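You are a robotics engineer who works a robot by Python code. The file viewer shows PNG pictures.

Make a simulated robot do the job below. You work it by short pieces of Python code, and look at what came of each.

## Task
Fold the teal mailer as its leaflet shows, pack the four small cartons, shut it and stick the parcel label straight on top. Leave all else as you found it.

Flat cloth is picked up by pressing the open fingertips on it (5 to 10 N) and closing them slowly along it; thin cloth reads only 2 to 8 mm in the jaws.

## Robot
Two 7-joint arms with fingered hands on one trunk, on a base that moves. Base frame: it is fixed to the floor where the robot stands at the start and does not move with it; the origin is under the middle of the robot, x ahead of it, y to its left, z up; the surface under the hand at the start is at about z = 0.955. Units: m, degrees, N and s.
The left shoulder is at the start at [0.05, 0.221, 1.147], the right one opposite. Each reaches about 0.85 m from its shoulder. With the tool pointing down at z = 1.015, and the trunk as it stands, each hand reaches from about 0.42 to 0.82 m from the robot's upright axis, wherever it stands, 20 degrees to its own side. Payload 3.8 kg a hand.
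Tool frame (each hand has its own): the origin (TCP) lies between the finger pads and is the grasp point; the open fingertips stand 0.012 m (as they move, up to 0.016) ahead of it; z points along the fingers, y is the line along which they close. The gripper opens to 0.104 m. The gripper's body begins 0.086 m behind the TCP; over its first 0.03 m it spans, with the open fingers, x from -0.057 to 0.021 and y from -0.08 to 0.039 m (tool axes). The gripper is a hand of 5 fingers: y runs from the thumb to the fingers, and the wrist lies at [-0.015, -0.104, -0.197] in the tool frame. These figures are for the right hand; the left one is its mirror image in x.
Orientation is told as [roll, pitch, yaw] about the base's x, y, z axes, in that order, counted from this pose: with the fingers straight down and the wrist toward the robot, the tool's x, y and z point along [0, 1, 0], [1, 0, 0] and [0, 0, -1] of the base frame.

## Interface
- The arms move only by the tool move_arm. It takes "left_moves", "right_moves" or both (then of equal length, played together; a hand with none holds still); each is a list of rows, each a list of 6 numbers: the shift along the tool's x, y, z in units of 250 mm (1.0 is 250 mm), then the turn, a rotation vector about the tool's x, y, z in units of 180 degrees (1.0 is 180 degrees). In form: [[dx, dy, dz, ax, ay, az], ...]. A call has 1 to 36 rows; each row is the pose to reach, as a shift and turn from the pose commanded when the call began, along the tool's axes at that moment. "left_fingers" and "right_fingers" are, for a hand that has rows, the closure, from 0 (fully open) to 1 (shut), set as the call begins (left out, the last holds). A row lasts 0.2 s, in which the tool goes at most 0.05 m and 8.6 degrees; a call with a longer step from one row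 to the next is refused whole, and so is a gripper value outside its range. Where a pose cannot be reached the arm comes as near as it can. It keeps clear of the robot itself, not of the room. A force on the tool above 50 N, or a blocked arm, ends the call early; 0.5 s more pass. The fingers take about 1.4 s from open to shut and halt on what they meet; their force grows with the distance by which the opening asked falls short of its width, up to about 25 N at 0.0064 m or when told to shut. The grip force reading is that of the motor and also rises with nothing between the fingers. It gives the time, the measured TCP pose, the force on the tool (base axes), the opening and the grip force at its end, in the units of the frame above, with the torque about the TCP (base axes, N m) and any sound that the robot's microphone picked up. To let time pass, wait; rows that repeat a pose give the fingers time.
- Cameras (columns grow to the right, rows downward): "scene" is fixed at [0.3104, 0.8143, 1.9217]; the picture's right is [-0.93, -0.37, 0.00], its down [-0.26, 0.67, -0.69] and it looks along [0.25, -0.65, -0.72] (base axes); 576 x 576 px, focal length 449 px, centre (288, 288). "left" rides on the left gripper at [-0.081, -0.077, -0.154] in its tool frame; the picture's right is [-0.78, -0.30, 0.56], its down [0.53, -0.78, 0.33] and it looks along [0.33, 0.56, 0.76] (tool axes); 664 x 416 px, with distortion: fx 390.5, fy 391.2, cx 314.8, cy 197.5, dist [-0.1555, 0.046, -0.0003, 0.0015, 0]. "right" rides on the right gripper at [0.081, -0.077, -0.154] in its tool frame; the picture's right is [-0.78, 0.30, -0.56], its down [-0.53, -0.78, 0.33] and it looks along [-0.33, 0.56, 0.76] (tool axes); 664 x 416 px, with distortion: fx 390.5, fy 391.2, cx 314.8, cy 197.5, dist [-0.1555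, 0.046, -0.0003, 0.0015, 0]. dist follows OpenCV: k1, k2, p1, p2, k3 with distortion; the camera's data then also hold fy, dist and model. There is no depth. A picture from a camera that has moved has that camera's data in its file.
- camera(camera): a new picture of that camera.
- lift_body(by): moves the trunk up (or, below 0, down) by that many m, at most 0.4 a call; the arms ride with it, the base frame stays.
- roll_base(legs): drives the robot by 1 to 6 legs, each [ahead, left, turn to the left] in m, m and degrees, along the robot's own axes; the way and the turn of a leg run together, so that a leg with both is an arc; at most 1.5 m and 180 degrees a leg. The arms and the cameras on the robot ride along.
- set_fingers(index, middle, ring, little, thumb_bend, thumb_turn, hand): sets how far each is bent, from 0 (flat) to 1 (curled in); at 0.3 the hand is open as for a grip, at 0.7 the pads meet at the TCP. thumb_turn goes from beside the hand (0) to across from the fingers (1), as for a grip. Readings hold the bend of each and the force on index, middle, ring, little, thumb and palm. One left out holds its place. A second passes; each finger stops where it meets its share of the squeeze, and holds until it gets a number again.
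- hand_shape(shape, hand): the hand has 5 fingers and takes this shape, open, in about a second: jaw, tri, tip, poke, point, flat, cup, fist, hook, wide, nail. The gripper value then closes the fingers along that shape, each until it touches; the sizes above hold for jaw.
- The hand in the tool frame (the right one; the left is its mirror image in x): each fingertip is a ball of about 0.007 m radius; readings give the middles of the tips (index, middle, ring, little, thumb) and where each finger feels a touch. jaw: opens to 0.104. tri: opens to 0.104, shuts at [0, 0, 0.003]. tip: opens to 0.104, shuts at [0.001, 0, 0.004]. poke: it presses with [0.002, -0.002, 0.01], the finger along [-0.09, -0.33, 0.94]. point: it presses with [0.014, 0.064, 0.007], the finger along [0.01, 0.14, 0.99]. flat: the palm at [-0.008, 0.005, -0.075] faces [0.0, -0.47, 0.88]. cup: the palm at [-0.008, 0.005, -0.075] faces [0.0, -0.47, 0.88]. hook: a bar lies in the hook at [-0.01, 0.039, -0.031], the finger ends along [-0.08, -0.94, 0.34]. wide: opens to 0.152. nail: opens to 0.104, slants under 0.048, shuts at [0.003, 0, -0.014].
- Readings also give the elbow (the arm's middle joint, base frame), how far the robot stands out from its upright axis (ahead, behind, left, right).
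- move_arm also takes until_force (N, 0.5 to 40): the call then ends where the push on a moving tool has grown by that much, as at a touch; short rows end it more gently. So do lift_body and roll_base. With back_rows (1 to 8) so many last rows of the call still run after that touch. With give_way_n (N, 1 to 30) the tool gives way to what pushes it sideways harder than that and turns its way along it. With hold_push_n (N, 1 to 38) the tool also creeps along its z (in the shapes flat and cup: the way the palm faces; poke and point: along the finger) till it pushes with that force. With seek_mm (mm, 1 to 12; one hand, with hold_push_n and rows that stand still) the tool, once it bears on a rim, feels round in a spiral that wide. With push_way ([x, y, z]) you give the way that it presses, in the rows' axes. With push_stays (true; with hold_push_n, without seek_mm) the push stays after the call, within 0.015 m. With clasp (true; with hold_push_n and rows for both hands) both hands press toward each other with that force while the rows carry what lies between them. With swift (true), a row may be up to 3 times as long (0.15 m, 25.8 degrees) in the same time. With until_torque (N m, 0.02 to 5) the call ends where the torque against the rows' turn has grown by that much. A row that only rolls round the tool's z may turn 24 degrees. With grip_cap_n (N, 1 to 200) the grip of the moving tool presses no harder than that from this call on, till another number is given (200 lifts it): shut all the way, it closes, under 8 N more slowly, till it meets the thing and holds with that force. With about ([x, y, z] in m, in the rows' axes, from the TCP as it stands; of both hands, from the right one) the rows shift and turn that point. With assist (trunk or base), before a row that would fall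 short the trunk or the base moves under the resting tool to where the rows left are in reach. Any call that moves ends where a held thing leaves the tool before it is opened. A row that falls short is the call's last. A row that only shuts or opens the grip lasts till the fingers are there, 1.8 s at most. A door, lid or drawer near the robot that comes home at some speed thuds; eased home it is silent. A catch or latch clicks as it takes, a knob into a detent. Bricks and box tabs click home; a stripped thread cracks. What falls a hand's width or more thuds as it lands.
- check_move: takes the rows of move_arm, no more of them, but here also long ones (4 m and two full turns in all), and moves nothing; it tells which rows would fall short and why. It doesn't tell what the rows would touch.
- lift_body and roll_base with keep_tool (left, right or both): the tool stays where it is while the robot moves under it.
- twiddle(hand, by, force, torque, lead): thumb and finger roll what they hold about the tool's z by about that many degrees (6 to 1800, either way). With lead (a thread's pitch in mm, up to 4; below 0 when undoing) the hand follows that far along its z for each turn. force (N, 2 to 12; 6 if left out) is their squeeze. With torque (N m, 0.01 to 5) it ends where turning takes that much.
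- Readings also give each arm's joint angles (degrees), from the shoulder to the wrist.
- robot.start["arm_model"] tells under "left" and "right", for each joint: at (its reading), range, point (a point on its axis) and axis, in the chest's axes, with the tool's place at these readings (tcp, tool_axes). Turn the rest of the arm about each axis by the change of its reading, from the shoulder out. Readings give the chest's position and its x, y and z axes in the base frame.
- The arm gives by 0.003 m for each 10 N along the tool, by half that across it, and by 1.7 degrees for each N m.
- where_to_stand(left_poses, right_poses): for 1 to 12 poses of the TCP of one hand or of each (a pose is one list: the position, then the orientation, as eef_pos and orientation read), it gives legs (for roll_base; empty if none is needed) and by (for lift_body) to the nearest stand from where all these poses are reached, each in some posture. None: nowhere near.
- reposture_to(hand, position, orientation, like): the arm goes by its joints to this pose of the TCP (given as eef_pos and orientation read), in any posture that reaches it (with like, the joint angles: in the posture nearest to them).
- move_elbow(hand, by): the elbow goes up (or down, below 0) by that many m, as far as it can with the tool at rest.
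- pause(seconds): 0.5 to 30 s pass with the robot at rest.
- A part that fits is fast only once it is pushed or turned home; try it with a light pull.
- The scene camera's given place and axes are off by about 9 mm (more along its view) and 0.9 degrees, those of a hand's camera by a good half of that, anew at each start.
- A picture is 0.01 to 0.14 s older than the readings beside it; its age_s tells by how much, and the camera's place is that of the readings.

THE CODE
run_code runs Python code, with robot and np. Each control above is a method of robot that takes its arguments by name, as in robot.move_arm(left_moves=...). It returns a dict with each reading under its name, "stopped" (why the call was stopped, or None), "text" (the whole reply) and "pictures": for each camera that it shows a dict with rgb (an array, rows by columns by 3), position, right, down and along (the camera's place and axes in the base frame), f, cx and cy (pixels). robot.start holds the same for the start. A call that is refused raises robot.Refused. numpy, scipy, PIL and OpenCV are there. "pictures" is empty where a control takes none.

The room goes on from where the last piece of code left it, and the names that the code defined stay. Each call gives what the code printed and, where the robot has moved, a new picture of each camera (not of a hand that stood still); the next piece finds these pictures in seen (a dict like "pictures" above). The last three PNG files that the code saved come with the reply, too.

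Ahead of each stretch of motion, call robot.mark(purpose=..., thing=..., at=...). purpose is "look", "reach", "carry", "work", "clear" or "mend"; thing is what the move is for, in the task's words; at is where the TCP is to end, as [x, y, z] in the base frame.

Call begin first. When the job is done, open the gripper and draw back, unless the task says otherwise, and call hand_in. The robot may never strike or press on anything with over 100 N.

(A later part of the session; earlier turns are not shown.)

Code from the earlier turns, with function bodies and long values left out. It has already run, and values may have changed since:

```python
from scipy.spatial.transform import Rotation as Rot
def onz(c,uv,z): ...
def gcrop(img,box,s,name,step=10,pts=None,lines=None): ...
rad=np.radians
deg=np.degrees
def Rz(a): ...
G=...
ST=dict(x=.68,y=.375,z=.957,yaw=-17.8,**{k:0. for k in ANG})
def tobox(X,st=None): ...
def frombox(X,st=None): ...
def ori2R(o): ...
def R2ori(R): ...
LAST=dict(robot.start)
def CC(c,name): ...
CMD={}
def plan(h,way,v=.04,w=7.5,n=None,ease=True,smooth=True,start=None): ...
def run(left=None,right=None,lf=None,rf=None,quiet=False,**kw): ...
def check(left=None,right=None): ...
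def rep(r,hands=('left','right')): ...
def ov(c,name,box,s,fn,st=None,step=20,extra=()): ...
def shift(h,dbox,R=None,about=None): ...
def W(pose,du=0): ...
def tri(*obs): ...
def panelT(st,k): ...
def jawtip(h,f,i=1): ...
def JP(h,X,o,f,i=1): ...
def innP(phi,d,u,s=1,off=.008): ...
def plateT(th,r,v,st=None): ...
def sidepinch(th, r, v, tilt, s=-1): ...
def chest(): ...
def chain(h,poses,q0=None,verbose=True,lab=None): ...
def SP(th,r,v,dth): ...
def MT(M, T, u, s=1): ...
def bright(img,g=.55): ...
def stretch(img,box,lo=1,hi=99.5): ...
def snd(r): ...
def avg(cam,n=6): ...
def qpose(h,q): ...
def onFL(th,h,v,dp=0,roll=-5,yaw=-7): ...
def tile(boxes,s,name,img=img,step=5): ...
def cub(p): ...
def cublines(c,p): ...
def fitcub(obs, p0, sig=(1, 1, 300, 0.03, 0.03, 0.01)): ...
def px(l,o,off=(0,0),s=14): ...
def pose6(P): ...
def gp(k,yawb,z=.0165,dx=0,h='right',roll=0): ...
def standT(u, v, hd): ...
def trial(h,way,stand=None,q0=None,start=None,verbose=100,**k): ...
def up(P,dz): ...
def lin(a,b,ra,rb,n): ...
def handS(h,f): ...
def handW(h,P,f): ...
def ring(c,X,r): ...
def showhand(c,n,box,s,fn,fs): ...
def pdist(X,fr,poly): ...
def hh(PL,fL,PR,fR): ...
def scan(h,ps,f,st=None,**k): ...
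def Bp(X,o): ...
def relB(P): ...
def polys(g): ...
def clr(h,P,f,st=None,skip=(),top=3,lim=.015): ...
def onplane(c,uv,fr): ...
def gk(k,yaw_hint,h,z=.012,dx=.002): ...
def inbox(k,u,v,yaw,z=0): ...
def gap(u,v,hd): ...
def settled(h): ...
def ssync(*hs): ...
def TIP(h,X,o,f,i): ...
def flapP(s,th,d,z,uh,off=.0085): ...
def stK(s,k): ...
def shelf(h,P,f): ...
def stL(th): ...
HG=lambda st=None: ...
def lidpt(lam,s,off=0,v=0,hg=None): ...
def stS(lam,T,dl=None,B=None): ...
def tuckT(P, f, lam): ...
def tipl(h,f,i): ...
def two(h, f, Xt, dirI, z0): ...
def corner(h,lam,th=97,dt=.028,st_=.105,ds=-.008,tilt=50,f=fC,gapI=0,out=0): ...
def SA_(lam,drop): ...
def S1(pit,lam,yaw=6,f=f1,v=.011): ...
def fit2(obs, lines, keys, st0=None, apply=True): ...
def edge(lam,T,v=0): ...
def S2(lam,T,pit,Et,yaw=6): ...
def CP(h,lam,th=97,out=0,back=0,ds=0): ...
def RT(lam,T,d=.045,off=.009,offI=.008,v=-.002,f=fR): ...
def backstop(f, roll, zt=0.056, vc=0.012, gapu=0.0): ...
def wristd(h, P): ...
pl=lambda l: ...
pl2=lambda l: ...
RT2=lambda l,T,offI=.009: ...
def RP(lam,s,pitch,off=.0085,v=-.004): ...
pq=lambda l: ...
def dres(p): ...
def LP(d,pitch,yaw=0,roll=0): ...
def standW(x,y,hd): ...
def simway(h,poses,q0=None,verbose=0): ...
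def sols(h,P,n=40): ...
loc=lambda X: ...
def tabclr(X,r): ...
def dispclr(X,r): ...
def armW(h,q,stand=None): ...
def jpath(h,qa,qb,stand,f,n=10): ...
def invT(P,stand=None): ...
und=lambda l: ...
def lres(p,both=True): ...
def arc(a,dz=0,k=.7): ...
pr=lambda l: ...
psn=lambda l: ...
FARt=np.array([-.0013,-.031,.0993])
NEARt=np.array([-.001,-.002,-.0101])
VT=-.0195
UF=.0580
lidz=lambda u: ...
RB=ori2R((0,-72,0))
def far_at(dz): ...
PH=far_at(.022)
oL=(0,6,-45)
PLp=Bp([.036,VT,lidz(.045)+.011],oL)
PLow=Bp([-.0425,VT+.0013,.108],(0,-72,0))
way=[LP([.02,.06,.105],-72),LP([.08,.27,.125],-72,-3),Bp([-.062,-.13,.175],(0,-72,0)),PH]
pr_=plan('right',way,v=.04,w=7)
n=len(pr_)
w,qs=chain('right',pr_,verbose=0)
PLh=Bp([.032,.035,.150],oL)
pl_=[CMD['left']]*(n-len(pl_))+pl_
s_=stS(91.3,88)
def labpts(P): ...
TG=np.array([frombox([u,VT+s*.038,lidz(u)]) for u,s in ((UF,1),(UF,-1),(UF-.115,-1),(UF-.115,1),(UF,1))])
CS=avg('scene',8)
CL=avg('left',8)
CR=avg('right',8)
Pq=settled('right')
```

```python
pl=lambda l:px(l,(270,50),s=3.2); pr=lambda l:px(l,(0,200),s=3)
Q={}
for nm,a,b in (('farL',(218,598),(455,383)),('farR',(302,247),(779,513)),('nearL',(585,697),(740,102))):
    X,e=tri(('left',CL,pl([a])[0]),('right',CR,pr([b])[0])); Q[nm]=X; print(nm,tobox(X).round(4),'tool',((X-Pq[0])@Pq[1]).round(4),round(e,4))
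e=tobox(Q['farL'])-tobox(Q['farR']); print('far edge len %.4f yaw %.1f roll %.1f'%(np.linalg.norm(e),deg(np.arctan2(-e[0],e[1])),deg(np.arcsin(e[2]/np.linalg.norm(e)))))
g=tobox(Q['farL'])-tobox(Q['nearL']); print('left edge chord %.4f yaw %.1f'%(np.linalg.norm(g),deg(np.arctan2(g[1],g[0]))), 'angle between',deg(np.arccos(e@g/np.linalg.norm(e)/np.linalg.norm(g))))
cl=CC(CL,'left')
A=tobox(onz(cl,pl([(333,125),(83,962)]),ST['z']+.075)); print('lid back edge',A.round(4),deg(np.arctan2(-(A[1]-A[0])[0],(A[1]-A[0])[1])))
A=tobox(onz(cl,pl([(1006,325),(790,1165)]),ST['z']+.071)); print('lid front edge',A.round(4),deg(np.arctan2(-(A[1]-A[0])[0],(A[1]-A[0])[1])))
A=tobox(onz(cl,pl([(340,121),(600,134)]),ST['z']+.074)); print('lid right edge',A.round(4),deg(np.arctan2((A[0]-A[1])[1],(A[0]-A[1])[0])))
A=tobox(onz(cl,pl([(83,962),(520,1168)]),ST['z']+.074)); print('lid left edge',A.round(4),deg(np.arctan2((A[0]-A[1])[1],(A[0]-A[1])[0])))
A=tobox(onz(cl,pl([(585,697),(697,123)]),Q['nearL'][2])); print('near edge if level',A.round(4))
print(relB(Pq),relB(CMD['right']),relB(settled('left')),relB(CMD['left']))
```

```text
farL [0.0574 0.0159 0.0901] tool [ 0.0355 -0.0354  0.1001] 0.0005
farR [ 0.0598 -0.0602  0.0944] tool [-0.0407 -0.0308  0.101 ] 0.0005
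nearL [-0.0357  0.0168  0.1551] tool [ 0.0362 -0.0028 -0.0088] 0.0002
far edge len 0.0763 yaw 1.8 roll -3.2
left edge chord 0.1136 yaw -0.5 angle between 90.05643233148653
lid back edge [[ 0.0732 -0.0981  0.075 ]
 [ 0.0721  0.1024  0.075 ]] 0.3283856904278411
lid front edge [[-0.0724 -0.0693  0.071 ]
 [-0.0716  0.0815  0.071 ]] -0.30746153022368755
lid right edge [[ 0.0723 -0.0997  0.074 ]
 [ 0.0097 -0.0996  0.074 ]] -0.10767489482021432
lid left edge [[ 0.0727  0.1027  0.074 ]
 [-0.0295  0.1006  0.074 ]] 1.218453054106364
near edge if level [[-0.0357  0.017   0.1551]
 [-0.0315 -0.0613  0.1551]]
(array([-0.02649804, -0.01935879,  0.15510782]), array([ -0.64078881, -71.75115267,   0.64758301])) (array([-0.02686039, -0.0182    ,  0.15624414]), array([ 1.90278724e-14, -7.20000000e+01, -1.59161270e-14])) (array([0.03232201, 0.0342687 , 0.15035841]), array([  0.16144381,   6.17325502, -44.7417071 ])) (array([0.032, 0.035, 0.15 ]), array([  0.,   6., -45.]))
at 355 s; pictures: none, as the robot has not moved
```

```python
Rb=Rz(ST['yaw']); eb=(Q['farL']-Q['farR']); eb/=np.linalg.norm(eb); tgt=Rb@Rz(.2)@np.array([0,1.,0])
axc=np.cross(eb,tgt); dR=Rot.from_rotvec(axc/np.linalg.norm(axc)*np.arcsin(np.linalg.norm(axc))).as_matrix()
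Rn=dR@Pq[1]; FARt=((Q['farL']+Q['farR'])/2-Pq[0])@Pq[1]; print(FARt.round(4),R2ori(Rb.T@Rn).round(1))
VT=-.0190; UF=.0578; lidz=lambda u:.0735+u*.022
Ff=frombox([UF,VT,lidz(UF)+.0005])
kt=np.array([-.002,-.0078,.021]); K0=Rn@(kt-FARt); Lc=np.linalg.norm(K0); a0=deg(np.arcsin(K0[2]/Lc)); print(Lc,a0)
def low(a):
    Rr=Rot.from_rotvec(tgt*rad(a-a0)).as_matrix(); return (Ff+Rr@K0-Rn@kt,Rn)
dC=CMD['right'][0]-Pq[0]; dRC=CMD['right'][1]@Pq[1].T
CMD['right']=Pq
way=[(Ff+[0,0,.010]-Rn@FARt,Rn),(Ff+[0,0,.003]-Rn@FARt,Rn),low(a0),low(31),low(26),low(21),low(17),low(15)]
for P in way: print(tobox(P[0]).round(4))
print(clr('right',way[-1],1,s_),clr('right',way[-1],.85,s_))
ssync('left')
PLh2=Bp([.037,VT+.002,lidz(.045)+.036],oL)
pr_=way; pl_=plan('left',[Bp([.036,.012,.142],oL),PLh2],n=6); pl_=[CMD['left']]*2+pl_
print([round(hh(A,.9,B,1),3) for A,B in zip(pl_,pr_)],[tobox(A[0]).round(3).tolist() for A in pl_])
t=check(left=pl_,right=pr_)
if 'every row' in t:
    robot.mark(purpose='carry',thing='parcel label (lay it on the lid)',at=pr_[-1][0].tolist())
    r=run(left=pl_,right=pr_)
    CL=avg('left',6); CR=avg('right',6)
    TG=np.array([frombox([u,VT+s*.038,lidz(u)]) for u,s in ((UF,1),(UF,-1),(UF-.115,-1),(UF-.115,1),(UF,1))])
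    ov(CL,'left',(240,30,664,416),2.6,'l.png',s_,extra=[TG]); ov(CR,'right',(0,130,420,416),2.6,'r.png',s_,extra=[TG])
```

```text
[-0.0026 -0.0331  0.1005] [  9.6 -71.5 -10.6]
0.08346744120913506 35.90535004115218
[-0.0273 -0.0174  0.1483]
[-0.0273 -0.0174  0.1413]
[-0.0273 -0.0174  0.1383]
[-0.0312 -0.0174  0.1323]
[-0.0347 -0.0174  0.1259]
[-0.0376 -0.0174  0.1193]
[-0.0395 -0.0174  0.1138]
[-0.0403 -0.0174  0.111 ]
[('F:th', 11)] [('F:th', 8), ('T:th', 11), ('lid:th', 11)]
left settled-CMD [ 0.3 -0.7  0.4] meas-CMD [-1.4  0.5 -1.6]
[0.054, 0.053, 0.051, 0.049, 0.047, 0.046, 0.044, 0.043] [[0.032, 0.034, 0.15], [0.032, 0.034, 0.15], [0.034, 0.028, 0.149], [0.036, 0.015, 0.144], [0.037, 0.004, 0.137], [0.037, -0.006, 0.127], [0.037, -0.014, 0.116], [0.037, -0.017, 0.11]]
check: every row is in reach
left fingertips at the last pose, as now bent (base frame): [[0.731, 0.345, 1.062], [0.746, 0.355, 1.062], [0.761, 0.363, 1.066], [0.774, 0.368, 1.077], [0.723, 0.369, 1.065]]
right fingertips at the last pose, as now bent (base frame): [[0.661, 0.381, 1.071], [0.658, 0.365, 1.071], [0.587, 0.363, 1.084], [0.578, 0.353, 1.083], [0.655, 0.375, 1.063]]
t 356.7 stopped: None ['right_touch: [[0.0084, -0.0021, 0.0032], [-0.0096, 0.0003, 0.0038], -, -, [0.0007, -0.0018, 0.0032]]', "left joints allow a turn about the tool's z of: [30.0, -110.0]", "right joints allow a turn about the tool's z of: [80.0, -50.0]"]
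  left box [ 0.0368 -0.015   0.1104] ori [ -0.3   5.8 -45.2] err [-0.2  2.  -0.1] F [-0.1  0.4  0.2] ff [0.0, 0.0, 0.0, 0.0, 0.0, 0.0] open 0.01 q [95.1, 27.1, -56.5, 59.3, 76.6, -84.9, -11.7]
     idx [ 0.0401 -0.0275  0.106 ] mid [ 0.0533 -0.0153  0.1051] thumb [ 0.0277 -0.0058  0.1081]
  right box [-0.041  -0.016   0.1112] ori [  9.5 -71.9 -10.6] err [-0.8  1.4  0.3] F [-0.8 -0.6  1.2] ff [6.0, 4.4, 0.0, 0.1, 10.7, 0.0] open 0.0 q [79.4, 2.9, -91.0, 91.5, 141.9, 86.7, -84.2]
     idx [-0.0365 -0.0067  0.1121] mid [-0.0364 -0.0246  0.1136] thumb [-0.0412 -0.0156  0.1034]
at 357 s; pictures: scene, right, left, l.png, r.png
```

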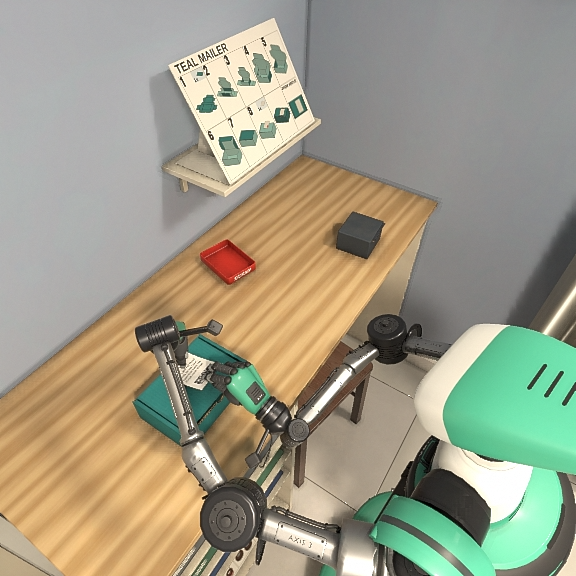

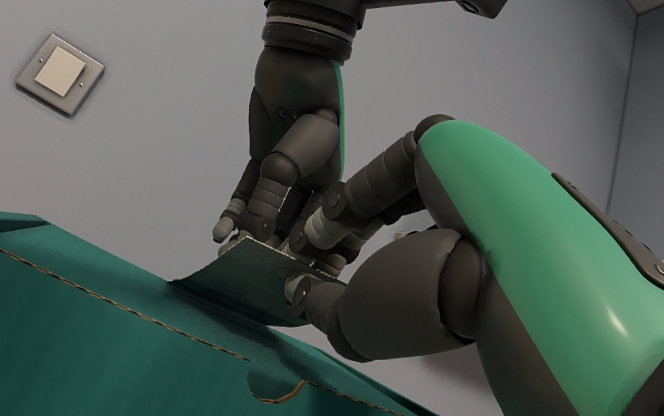

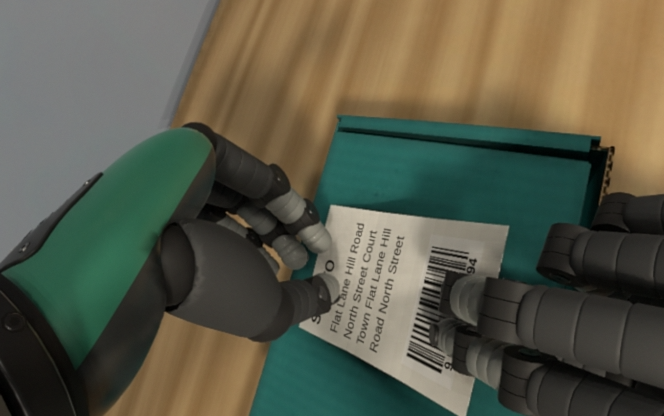

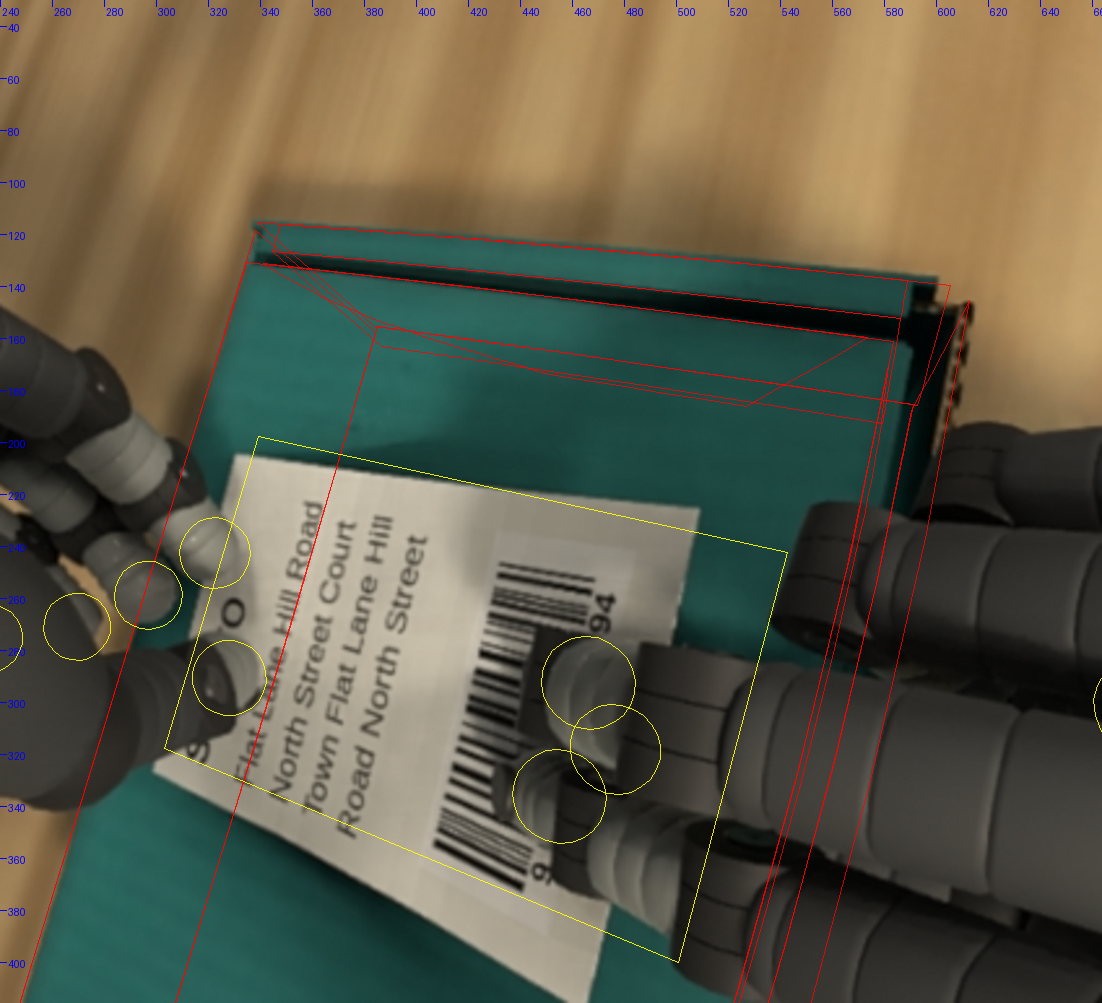

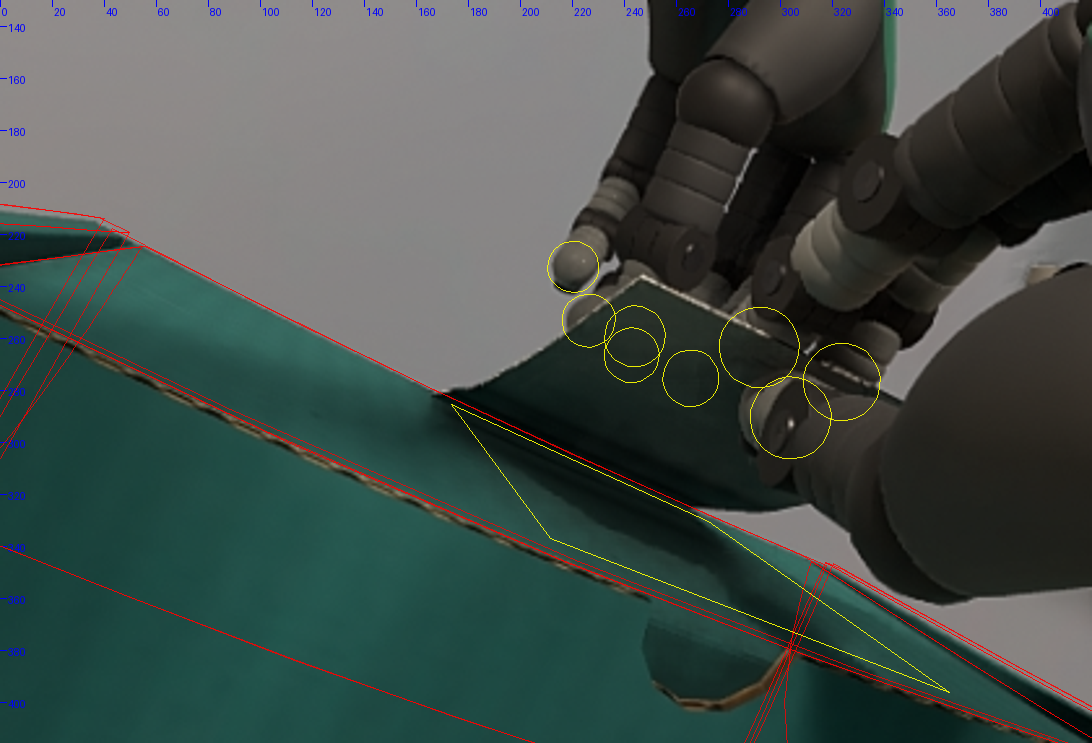

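```python
CL=avg('left',8); CR=avg('right',8); cl=CC(CL,'left')
pl=lambda l:px(l,(240,30),s=2.6); pr=lambda l:px(l,(0,130),s=2.6)
A=tobox(onz(cl,pl([(235,454),(153,772)]),ST['z']+.0755)); print('far edge',A.round(4),'len',np.linalg.norm(A[1]-A[0]),'yaw',deg(np.arctan2(-(A[1]-A[0])[0],(A[1]-A[0])[1])))
X,e=tri(('left',CL,pl([(153,772)])[0]),('right',CR,pr([(432,395)])[0])); print('farL',tobox(X).round(4),e)
A2=tobox(onz(cl,pl([(253,264),(912,346)]),ST['z']+.073)); print('lid right edge',A2.round(4),deg(np.arctan2((A2[0]-A2[1])[1],(A2[0]-A2[1])[0])))
A3=tobox(onz(cl,pl([(246,266),(24,1000)]),ST['z']+.075)); print('lid back edge',A3.round(4),deg(np.arctan2(-(A3[1]-A3[0])[0],(A3[1]-A3[0])[1])))
Pq=settled('right'); print(relB(Pq)); print('near L pred',tobox(Pq[0]+Pq[1]@np.array([.0362,-.0028,-.0088])).round(4))
print('near R',tobox(onz(cl,pl([(699,508)]),ST['z']+.111)).round(4))
gcrop(bright(CL['rgb']),(230,100,560,416),3.4,'l.png',step=20)
```

```text
far edge [[ 0.0622 -0.0516  0.0755]
 [ 0.0584  0.0249  0.0755]] len 0.076522949872786 yaw 2.858012373498908
farL [0.0586 0.0246 0.0749] 0.0004254535193888172
lid right edge [[ 0.0751 -0.1001  0.073 ]
 [-0.0708 -0.0988  0.073 ]] -0.4923161544685852
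lid back edge [[ 0.0756 -0.0987  0.075 ]
 [ 0.0749  0.09    0.075 ]] 0.2213490671044599
(array([-0.04020538, -0.01408081,  0.11073337]), array([  9.56397308, -71.73731968, -10.87147883]))
near L pred [-0.0483  0.0223  0.1127]
near R [[-0.0456 -0.055   0.111 ]]
at 357 s; pictures: l.png
```

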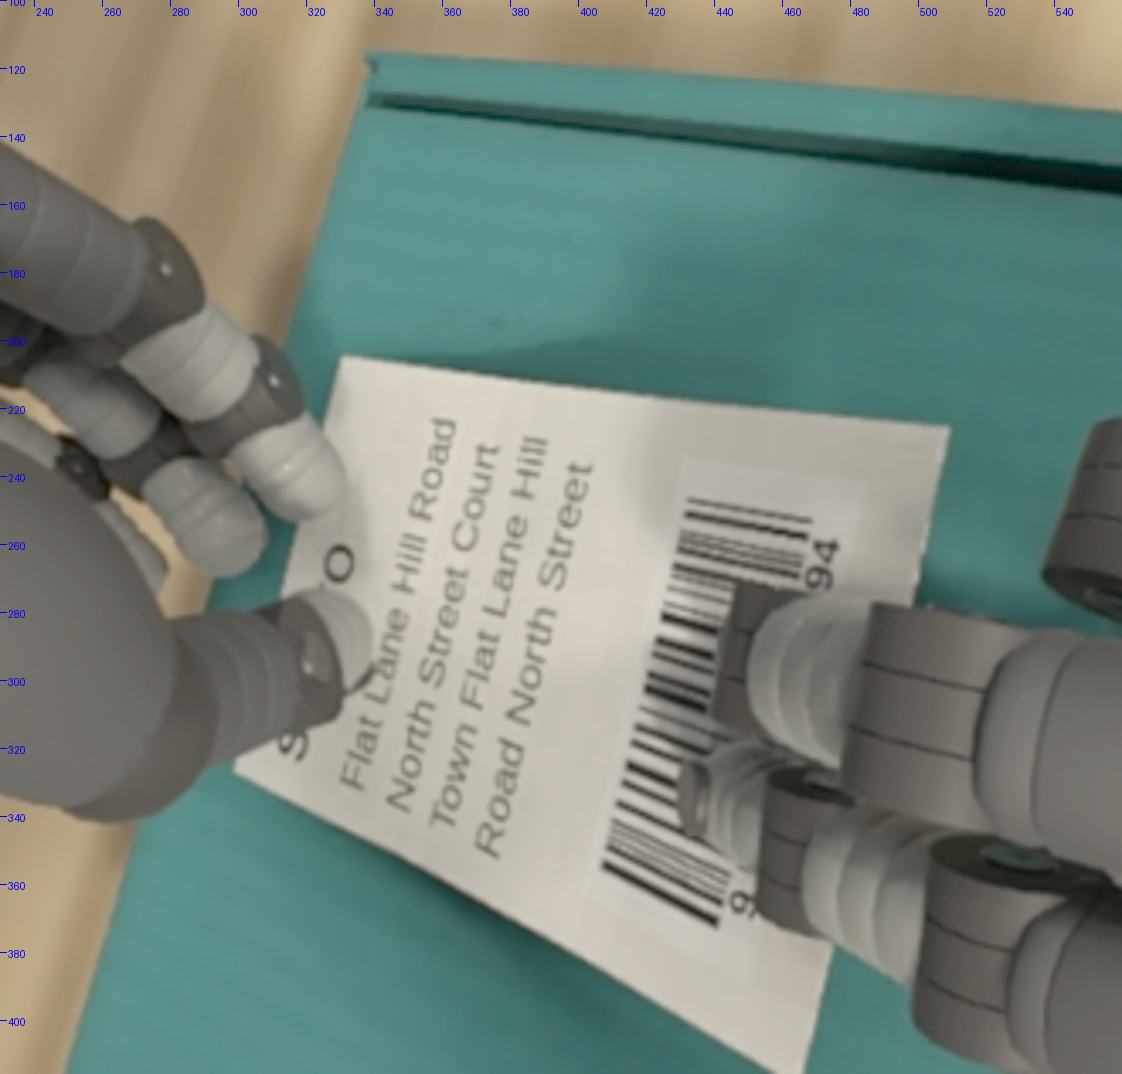

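```python
P=CMD['right']; Fc=frombox([.0603,-.0135,.075]); Rr=Rz(-2.2)
Pn=(Fc+Rr@(P[0]-Fc)+Rb@np.array([-.0005,-.0055,0]),Rr@P[1]); print(Rb.T@(Pn[0]-P[0]))
PLh3=Bp([.037,VT,lidz(.045)+.024],oL)
pr_=plan('right',[Pn],n=3); pl_=plan('left',[PLh3],n=3)
robot.mark(purpose='carry',thing='parcel label (set it straight)',at=Pn[0].tolist())
r=run(left=pl_,right=pr_)
CL=avg('left',8); CR=avg('right',6)
ov(CL,'left',(230,90,664,416),2.6,'l.png',s_,extra=[TG]); gcrop(bright(CL['rgb']),(230,90,664,416),2.6,'l2.png',step=20); ov(CR,'right',(0,130,420,416),2.6,'r.png',s_,extra=[TG])
```

```text
[-0.00057694 -0.0016364   0.        ]
t 357.9 stopped: None ['right_touch: [[0.0093, -0.0022, 0.0029], [-0.0086, 0.0, 0.0038], -, -, [0.0011, -0.0012, 0.0036]]', "left joints allow a turn about the tool's z of: [30.0, -110.0]", "right joints allow a turn about the tool's z of: [80.0, -50.0]"]
  left box [ 0.0378 -0.0172  0.0997] ori [ -0.3   5.7 -45.2] err [0.8 1.8 1.2] F [ 0.  -0.7 -0.7] ff [0.0, 0.0, 0.0, 0.0, 0.0, 0.0] open 0.01 q [93.5, 27.6, -56.5, 60.7, 76.1, -83.9, -11.2]
     idx [ 0.0411 -0.0298  0.0953] mid [ 0.0543 -0.0176  0.0945] thumb [ 0.0286 -0.008   0.0974]
  right box [-0.0402 -0.0182  0.111 ] ori [  9.4 -71.6 -12.9] err [0.7 0.9 0.1] F [ 0.2  0.  -0.4] ff [5.9, 4.6, 0.0, 0.1, 10.6, 0.0] open 0.0 q [79.9, 1.7, -91.4, 90.3, 142.6, 89.3, -84.7]
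     idx [-0.0353 -0.009   0.1119] mid [-0.0359 -0.0269  0.1134] thumb [-0.0404 -0.0178  0.1032]
at 358 s; pictures: scene, left, l.png, l2.png, r.png
```

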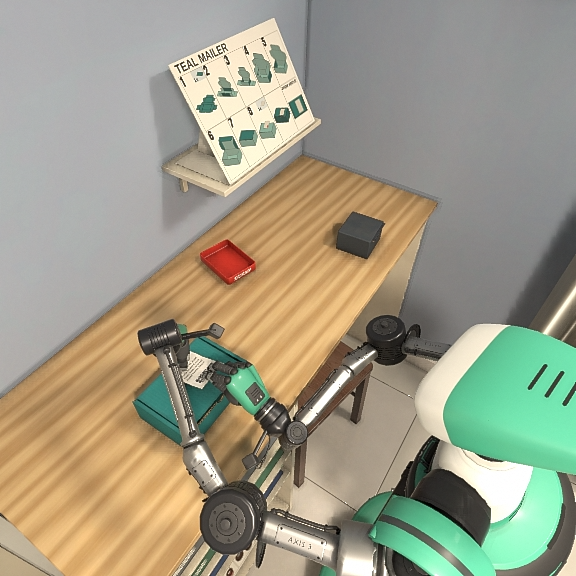

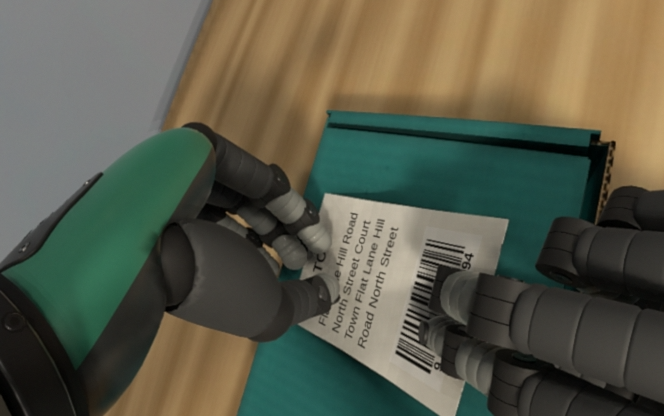

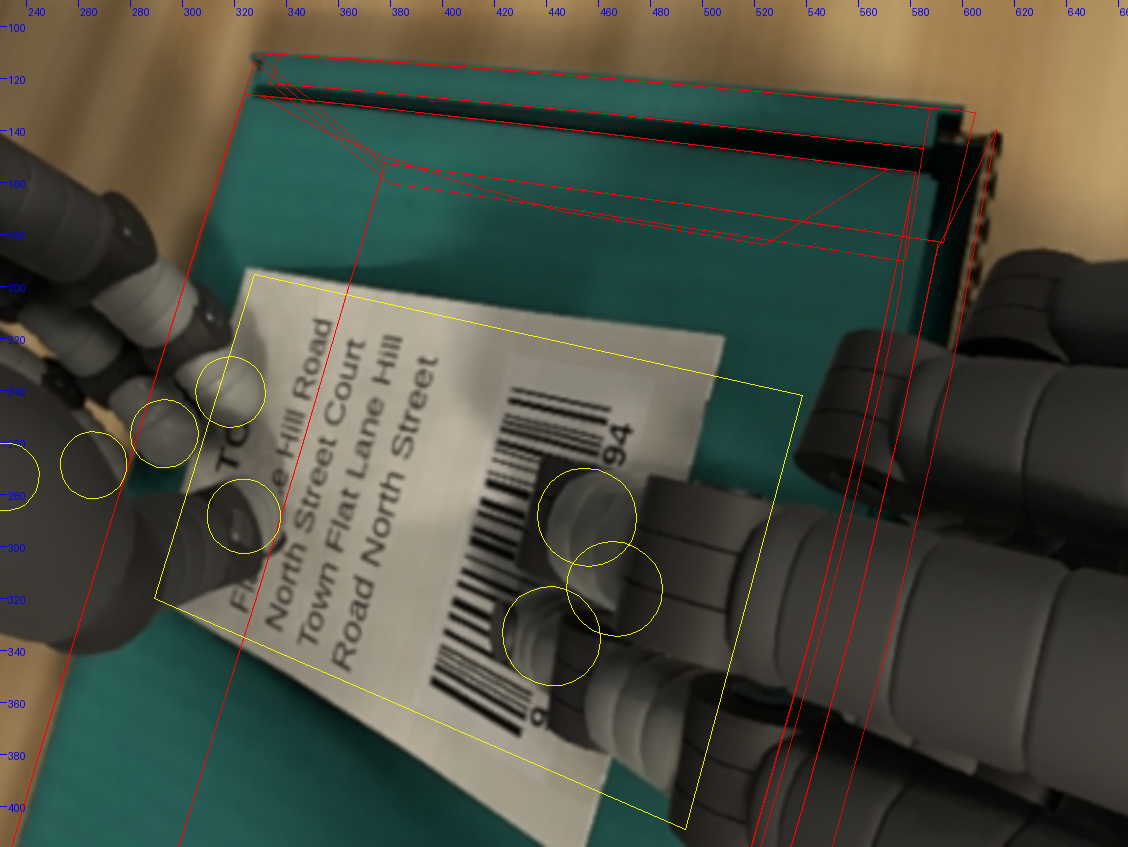

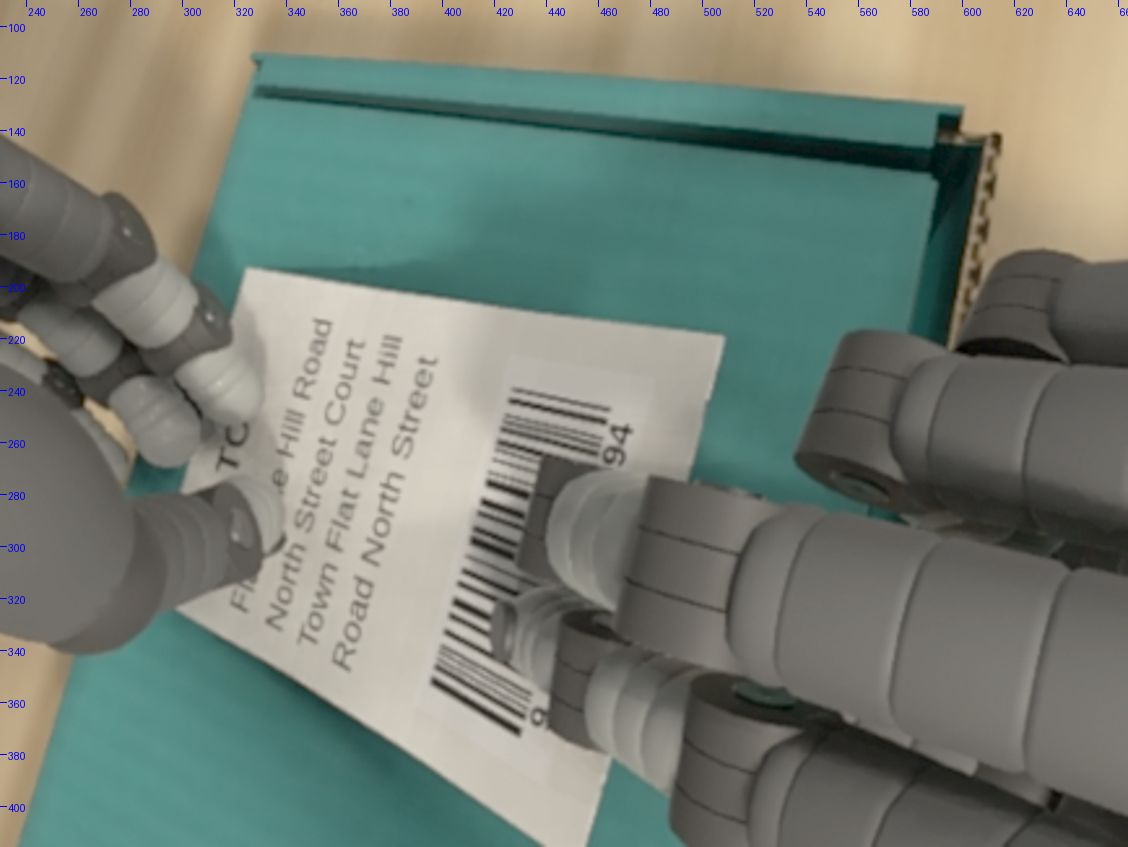

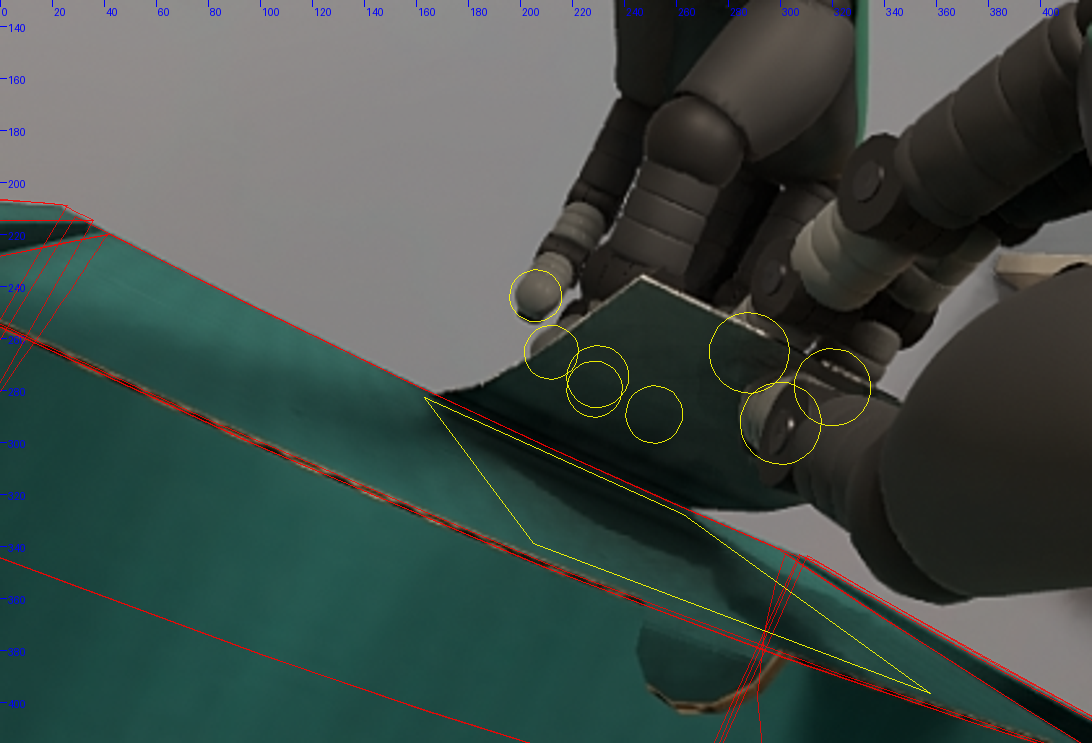

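```python
cl=CC(CL,'left'); pl=lambda l:px(l,(230,90),s=2.6)
A=tobox(onz(cl,pl([(246,267),(181,487),(177,611)]),ST['z']+.0755)); print(A.round(4),'far edge yaw',deg(np.arctan2(-(A[1]-A[0])[0],(A[1]-A[0])[1])))
ps=[shift('left',[-.0015,0,-d]) for d in (.005,.009,.012,.014,.0155,.017,.0185)]
robot.mark(purpose='work',thing='parcel label (press its far end on)',at=ps[-2][0].tolist())
r=run(left=ps,until_force=4.5); rep(r,['right'])
CL=avg('left',6); CR=avg('right',6)
ov(CL,'left',(230,90,664,416),2.6,'l.png',s_,extra=[TG]); gcrop(bright(CR['rgb']),(100,170,400,400),3.6,'r.png',step=20)
```

```text
[[ 0.06   -0.0581  0.0755]
 [ 0.0594 -0.0064  0.0755]
 [ 0.0507  0.0193  0.0755]] far edge yaw 0.7111063291806997
t 359.4 stopped: stopped in row 5 (left hand): the force on the tool changed by as much as was asked; the commanded pose now lies on the row's line, as far along as the tool got ['left_touch: [[-0.0069, 0.0125, 0.0117], -, -, -, -]', 'right_touch: [[0.008, -0.0006, 0.0038], [-0.0072, 0.0001, 0.0028], -, -, [0.0013, -0.0006, 0.0027]]', "left joints allow a turn about the tool's z of: [30.0, -120.0]", "stopped in row 5 (left hand): the force on the tool changed by as much as was asked; the commanded pose now lies on the row's line, as far along as the tool got"]
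  left box [ 0.0338 -0.0181  0.0893] ori [ -0.2   5.5 -45.1] err [0. 0. 0.] F [ 0.3 -0.1  3. ] ff [2.5, 0.1, 0.0, 0.0, 0.0, 0.1] open 0.0096 q [92.9, 29.0, -58.2, 62.7, 77.3, -82.3, -10.3]
     idx [ 0.0371 -0.0307  0.0849] mid [ 0.0503 -0.0185  0.0841] thumb [ 0.0246 -0.009   0.087 ]
t 359.4 stopped: stopped in row 5 (left hand): the force on the tool changed by as much as was asked; the commanded pose now lies on the row's line, as far along as the tool got ['left_touch: [[-0.0069, 0.0125, 0.0117], -, -, -, -]', 'right_touch: [[0.008, -0.0006, 0.0038], [-0.0072, 0.0001, 0.0028], -, -, [0.0013, -0.0006, 0.0027]]', "left joints allow a turn about the tool's z of: [30.0, -120.0]", "stopped in row 5 (left hand): the force on the tool changed by as much as was asked; the commanded pose now lies on the row's line, as far along as the tool got"]
  right box [-0.0406 -0.018   0.1114] ori [  9.5 -71.6 -12.9] err [0.2 1.1 0.5] F [ 0.2 -0.5 -0.5] ff [5.4, 4.4, 0.0, 0.0, 10.1, 0.0] open 0.0 q [80.0, 1.7, -91.3, 90.4, 142.7, 89.3, -84.9]
     idx [-0.0357 -0.0098  0.1128] mid [-0.0363 -0.0267  0.1138] thumb [-0.0406 -0.0163  0.1043]
at 359 s; pictures: scene, left, l.png, r.png
```

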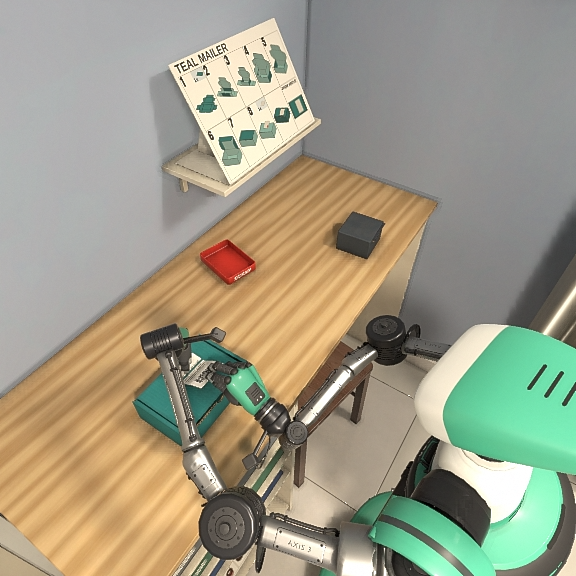

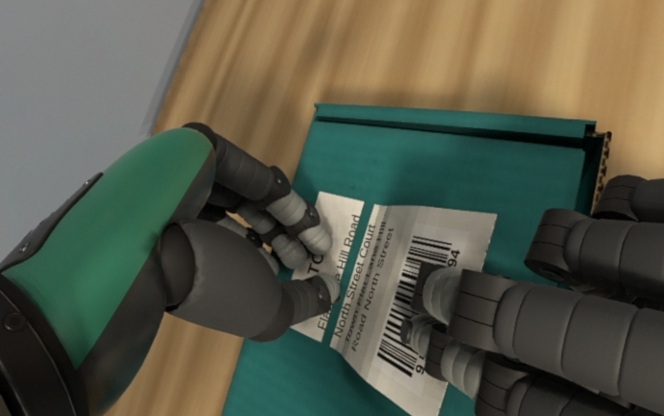

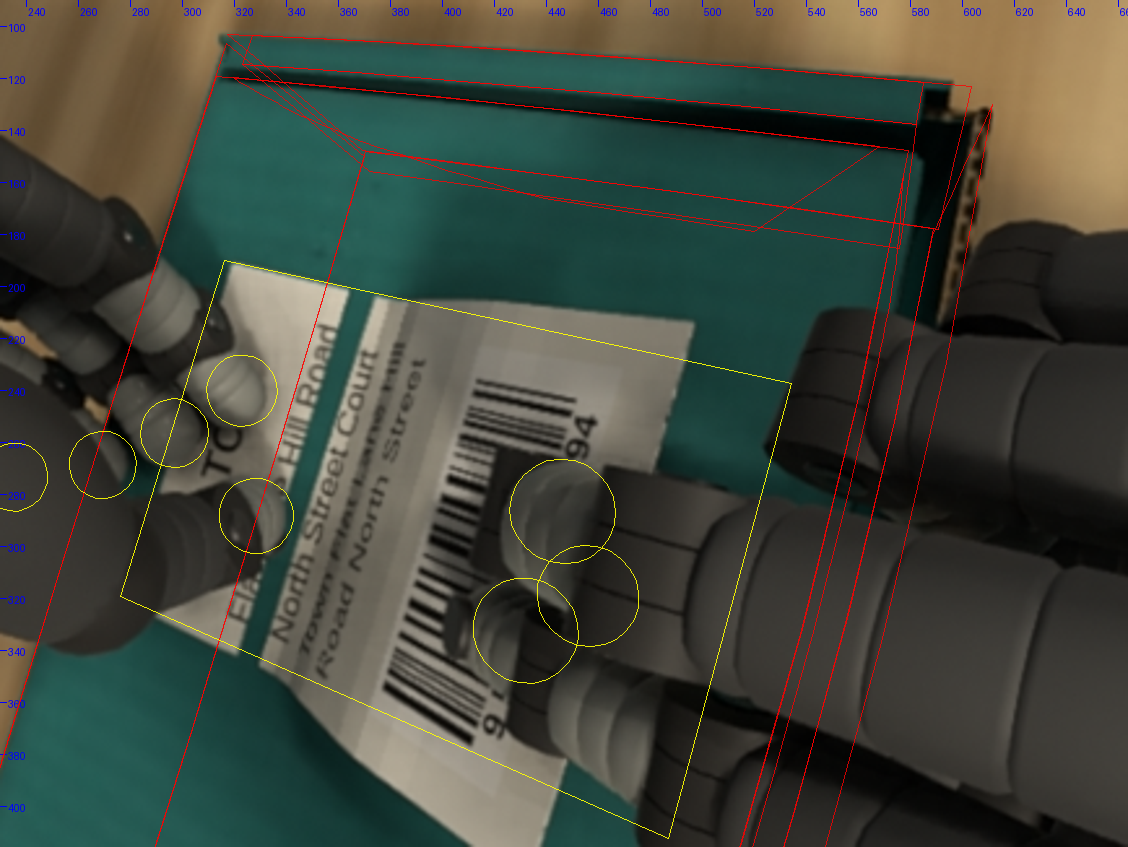

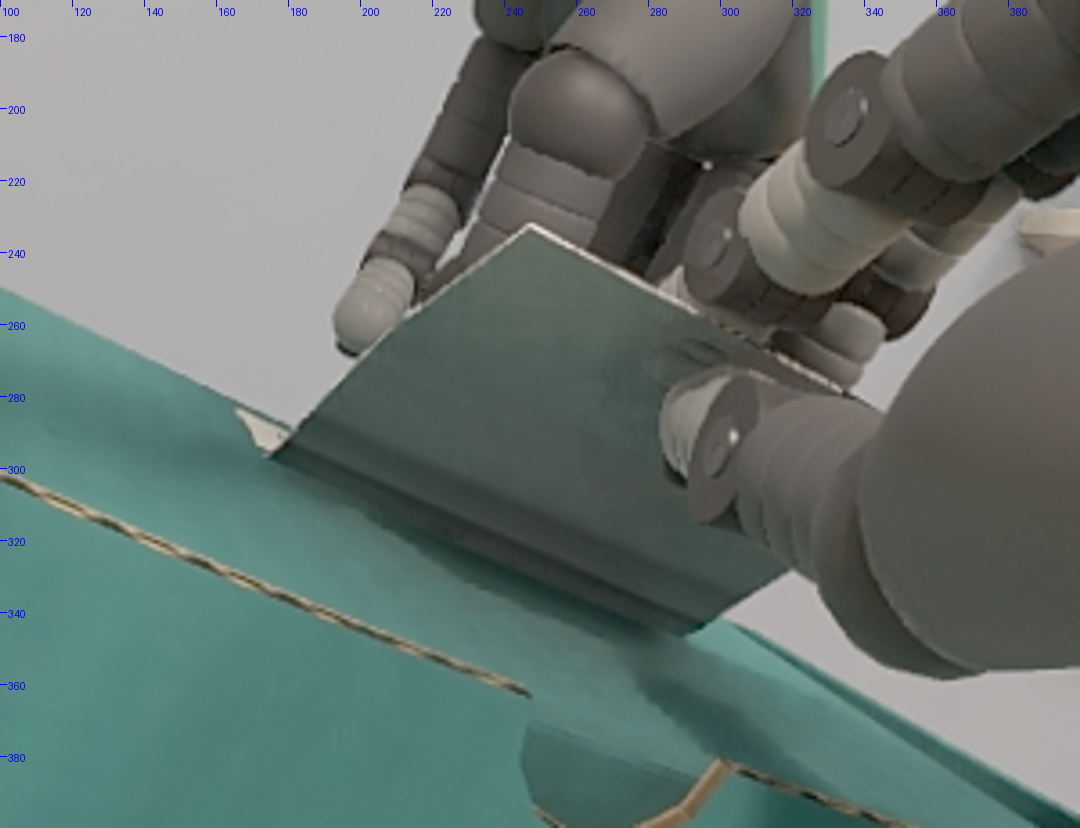

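```python
gcrop(bright(CL['rgb']),(300,170,440,370),6,'l.png',step=10)
fO=.85
def frontstop(pitch,v,z,gapu=.001,yaw=0):
    uw=-G['a']-z*np.cos(rad(ST['F']))-.0015-.0072-gapu
    R=Rz(yaw)@ori2R((0,pitch,0)); m=R@np.array([0,.015,.004]); return W((np.array([uw,v,z])-m,R))
PLend=Bp([-.052,VT,lidz(-.045)+.012],oL)
for pitch,v,z in [(-66,-.03,.060),(-60,-.03,.060),(-66,-.04,.062),(-72,-.035,.062),(-55,-.04,.058)]:
    P=frontstop(pitch,v,z); X,r_,N=handW('right',P,fO); w,q=chain('right',plan('right',[P]),verbose=0); _,L,rr=armW('right',q[-1])
    print(pitch,v,z,relB(P)[0].round(3),'hh %.3f'%hh(PLend,.9,P,fO),'table %.3f arm %.3f'%(tabclr(X,r_).min(),tabclr(L,rr).min()),round(w,4),q[-1].round(0),clr('right',P,fO,s_,skip=('table',),top=4))
ps=plan('left',[PLend]); w,q=chain('left',ps,verbose=0); print(w,q[-1].round(0),clr('left',PLend,.9,s_,top=6))
```

```text
-66 -0.03 0.06 [-0.097 -0.03   0.048] hh 0.023 table 0.021 arm 0.086 0.0 [  35.    1.  -64.  104.  113.   63. -109.] [('F:tip1', 2), ('F:tip0', 2), ('F:tip2', 5), ('F:f1', 6)]
-60 -0.03 0.06 [-0.099 -0.03   0.049] hh 0.022 table 0.028 arm 0.096 0.0 [  36.   -0.  -62.  106.  122.   66. -116.] [('F:tip1', 2), ('F:tip0', 2), ('F:tip2', 5), ('F:f1', 5)]
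-66 -0.04 0.062 [-0.098 -0.04   0.05 ] hh 0.027 table 0.023 arm 0.087 0.0 [  35.    3.  -63.  105.  114.   63. -110.] [('F:tip1', 2), ('F:tip0', 2), ('F:tip2', 5), ('F:f1', 6)]
-72 -0.035 0.062 [-0.096 -0.035  0.049] hh 0.025 table 0.015 arm 0.078 0.0 [  35.    3.  -64.  102.  105.   61. -102.] [('F:tip1', 2), ('F:tip0', 2), ('F:tip2', 5), ('F:f1', 7)]
-55 -0.04 0.058 [-0.099 -0.04   0.048] hh 0.025 table 0.028 arm 0.104 0.0 [  36.    0.  -60.  109.  129.   69. -122.] [('F:tip1', 2), ('F:tip0', 2), ('F:f1', 4), ('F:tip2', 4)]
2.627553867445948e-16 [ 97.  45. -70.  91.  86. -78.   6.] [('lid:tip1', -1), ('lid:tip0', 0), ('lid:tip2', 2), ('lid:tip4', 3), ('T:tip4', 5), ('lid:f1', 5)]
at 359 s; pictures: l.png
```

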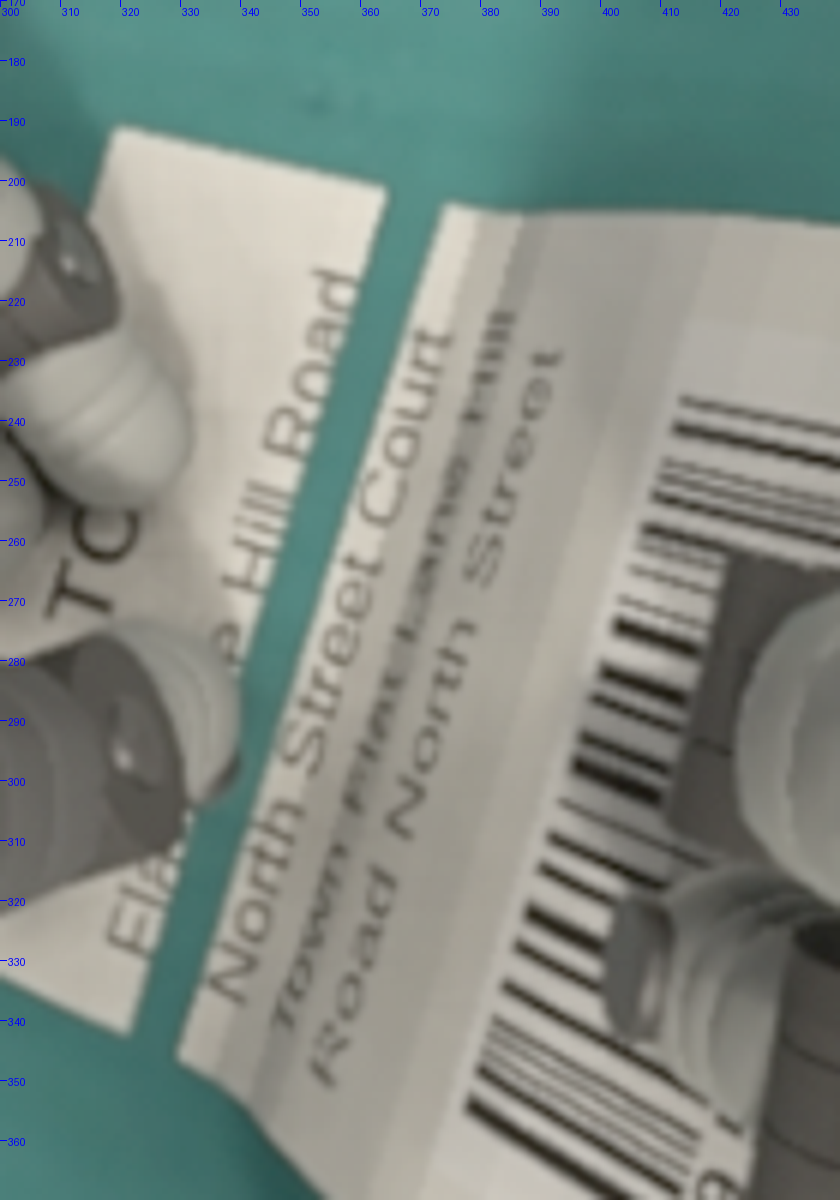

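```python
PF=frontstop(-64,-.034,.058,gapu=.0005); XF,_=relB(PF)
P=CMD['right']
way=[shift('right',[-.014,0,.001]),shift('right',[-.045,-.004,-.001]),Bp([-.108,-.030,.088],(0,-66,0)),Bp(XF+[-.009,0,.008],(0,-64,0)),PF]
ps=plan('right',way,v=.016,w=5); print(len(ps)); scan('right',ps,fO,s_,skip=('table',),lim=.012)
print([round(tabclr(*handW('right',P_,fO)[:2]).min(),3) for P_ in ps])
t=check(right=ps)
if 'every row' in t:
    robot.mark(purpose='clear',thing='parcel label',at=way[1][0].tolist())
    r=run(right=[P],rf=fO); print(LAST['right_fingertips'])
```

```text
9
    right 0 [-0.049 -0.019  0.112] [('F:th', 10)]
    right 1 [-0.064 -0.02   0.112] [('F:th', 12)]
    right 6 [-0.107 -0.033  0.065] [('F:tip1', 11), ('F:tip0', 11)]
    right 7 [-0.104 -0.034  0.051] [('F:tip1', 8), ('F:tip0', 8), ('F:tip2', 11)]
    right 8 [-0.097 -0.034  0.046] [('F:tip1', 1), ('F:tip0', 2), ('F:tip2', 4)]
[np.float64(0.059), np.float64(0.065), np.float64(0.07), np.float64(0.075), np.float64(0.067), np.float64(0.054), np.float64(0.039), np.float64(0.025), np.float64(0.021)]
check: every row is in reach
right fingertips at the last pose, as now bent (base frame): [[0.603, 0.377, 1.005], [0.6, 0.36, 1.006], [0.532, 0.357, 1.029], [0.523, 0.347, 1.03], [0.596, 0.37, 0.997]]
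t 360.9 stopped: None ['left_mean force: [-0.49, 0.26, 1.28]', 'left_touch: [[-0.0066, 0.0129, 0.011], -, -, -, -]', 'right_mean force: [-0.3, 0.15, 0.11]', 'right_touch: [-, -, -, -, [0.001, -0.0155, 0.0017]]', "right joints allow a turn about the tool's z of: [80.0, -50.0]"]
  right box [-0.0405 -0.0181  0.1113] ori [  9.5 -71.6 -12.9] err [0.3 0.9 0.4] F [-0.7 -0.2  0.7] ff [0.0, 0.0, 0.0, 0.0, 0.9, 0.0] open 0.0213 q [80.0, 1.7, -91.3, 90.5, 142.6, 89.3, -84.9]
     idx [-0.0318 -0.0107  0.1243] mid [-0.0324 -0.0283  0.1235] thumb [-0.044  -0.0176  0.0893]
[[0.0087, 0.0145, 0.0038], [-0.0089, 0.0148, 0.0044], [-0.0262, -0.0072, -0.0571], [-0.0369, -0.0079, -0.0645], [-0.0009, -0.022, 0.0035]]
at 361 s; pictures: scene, right
```

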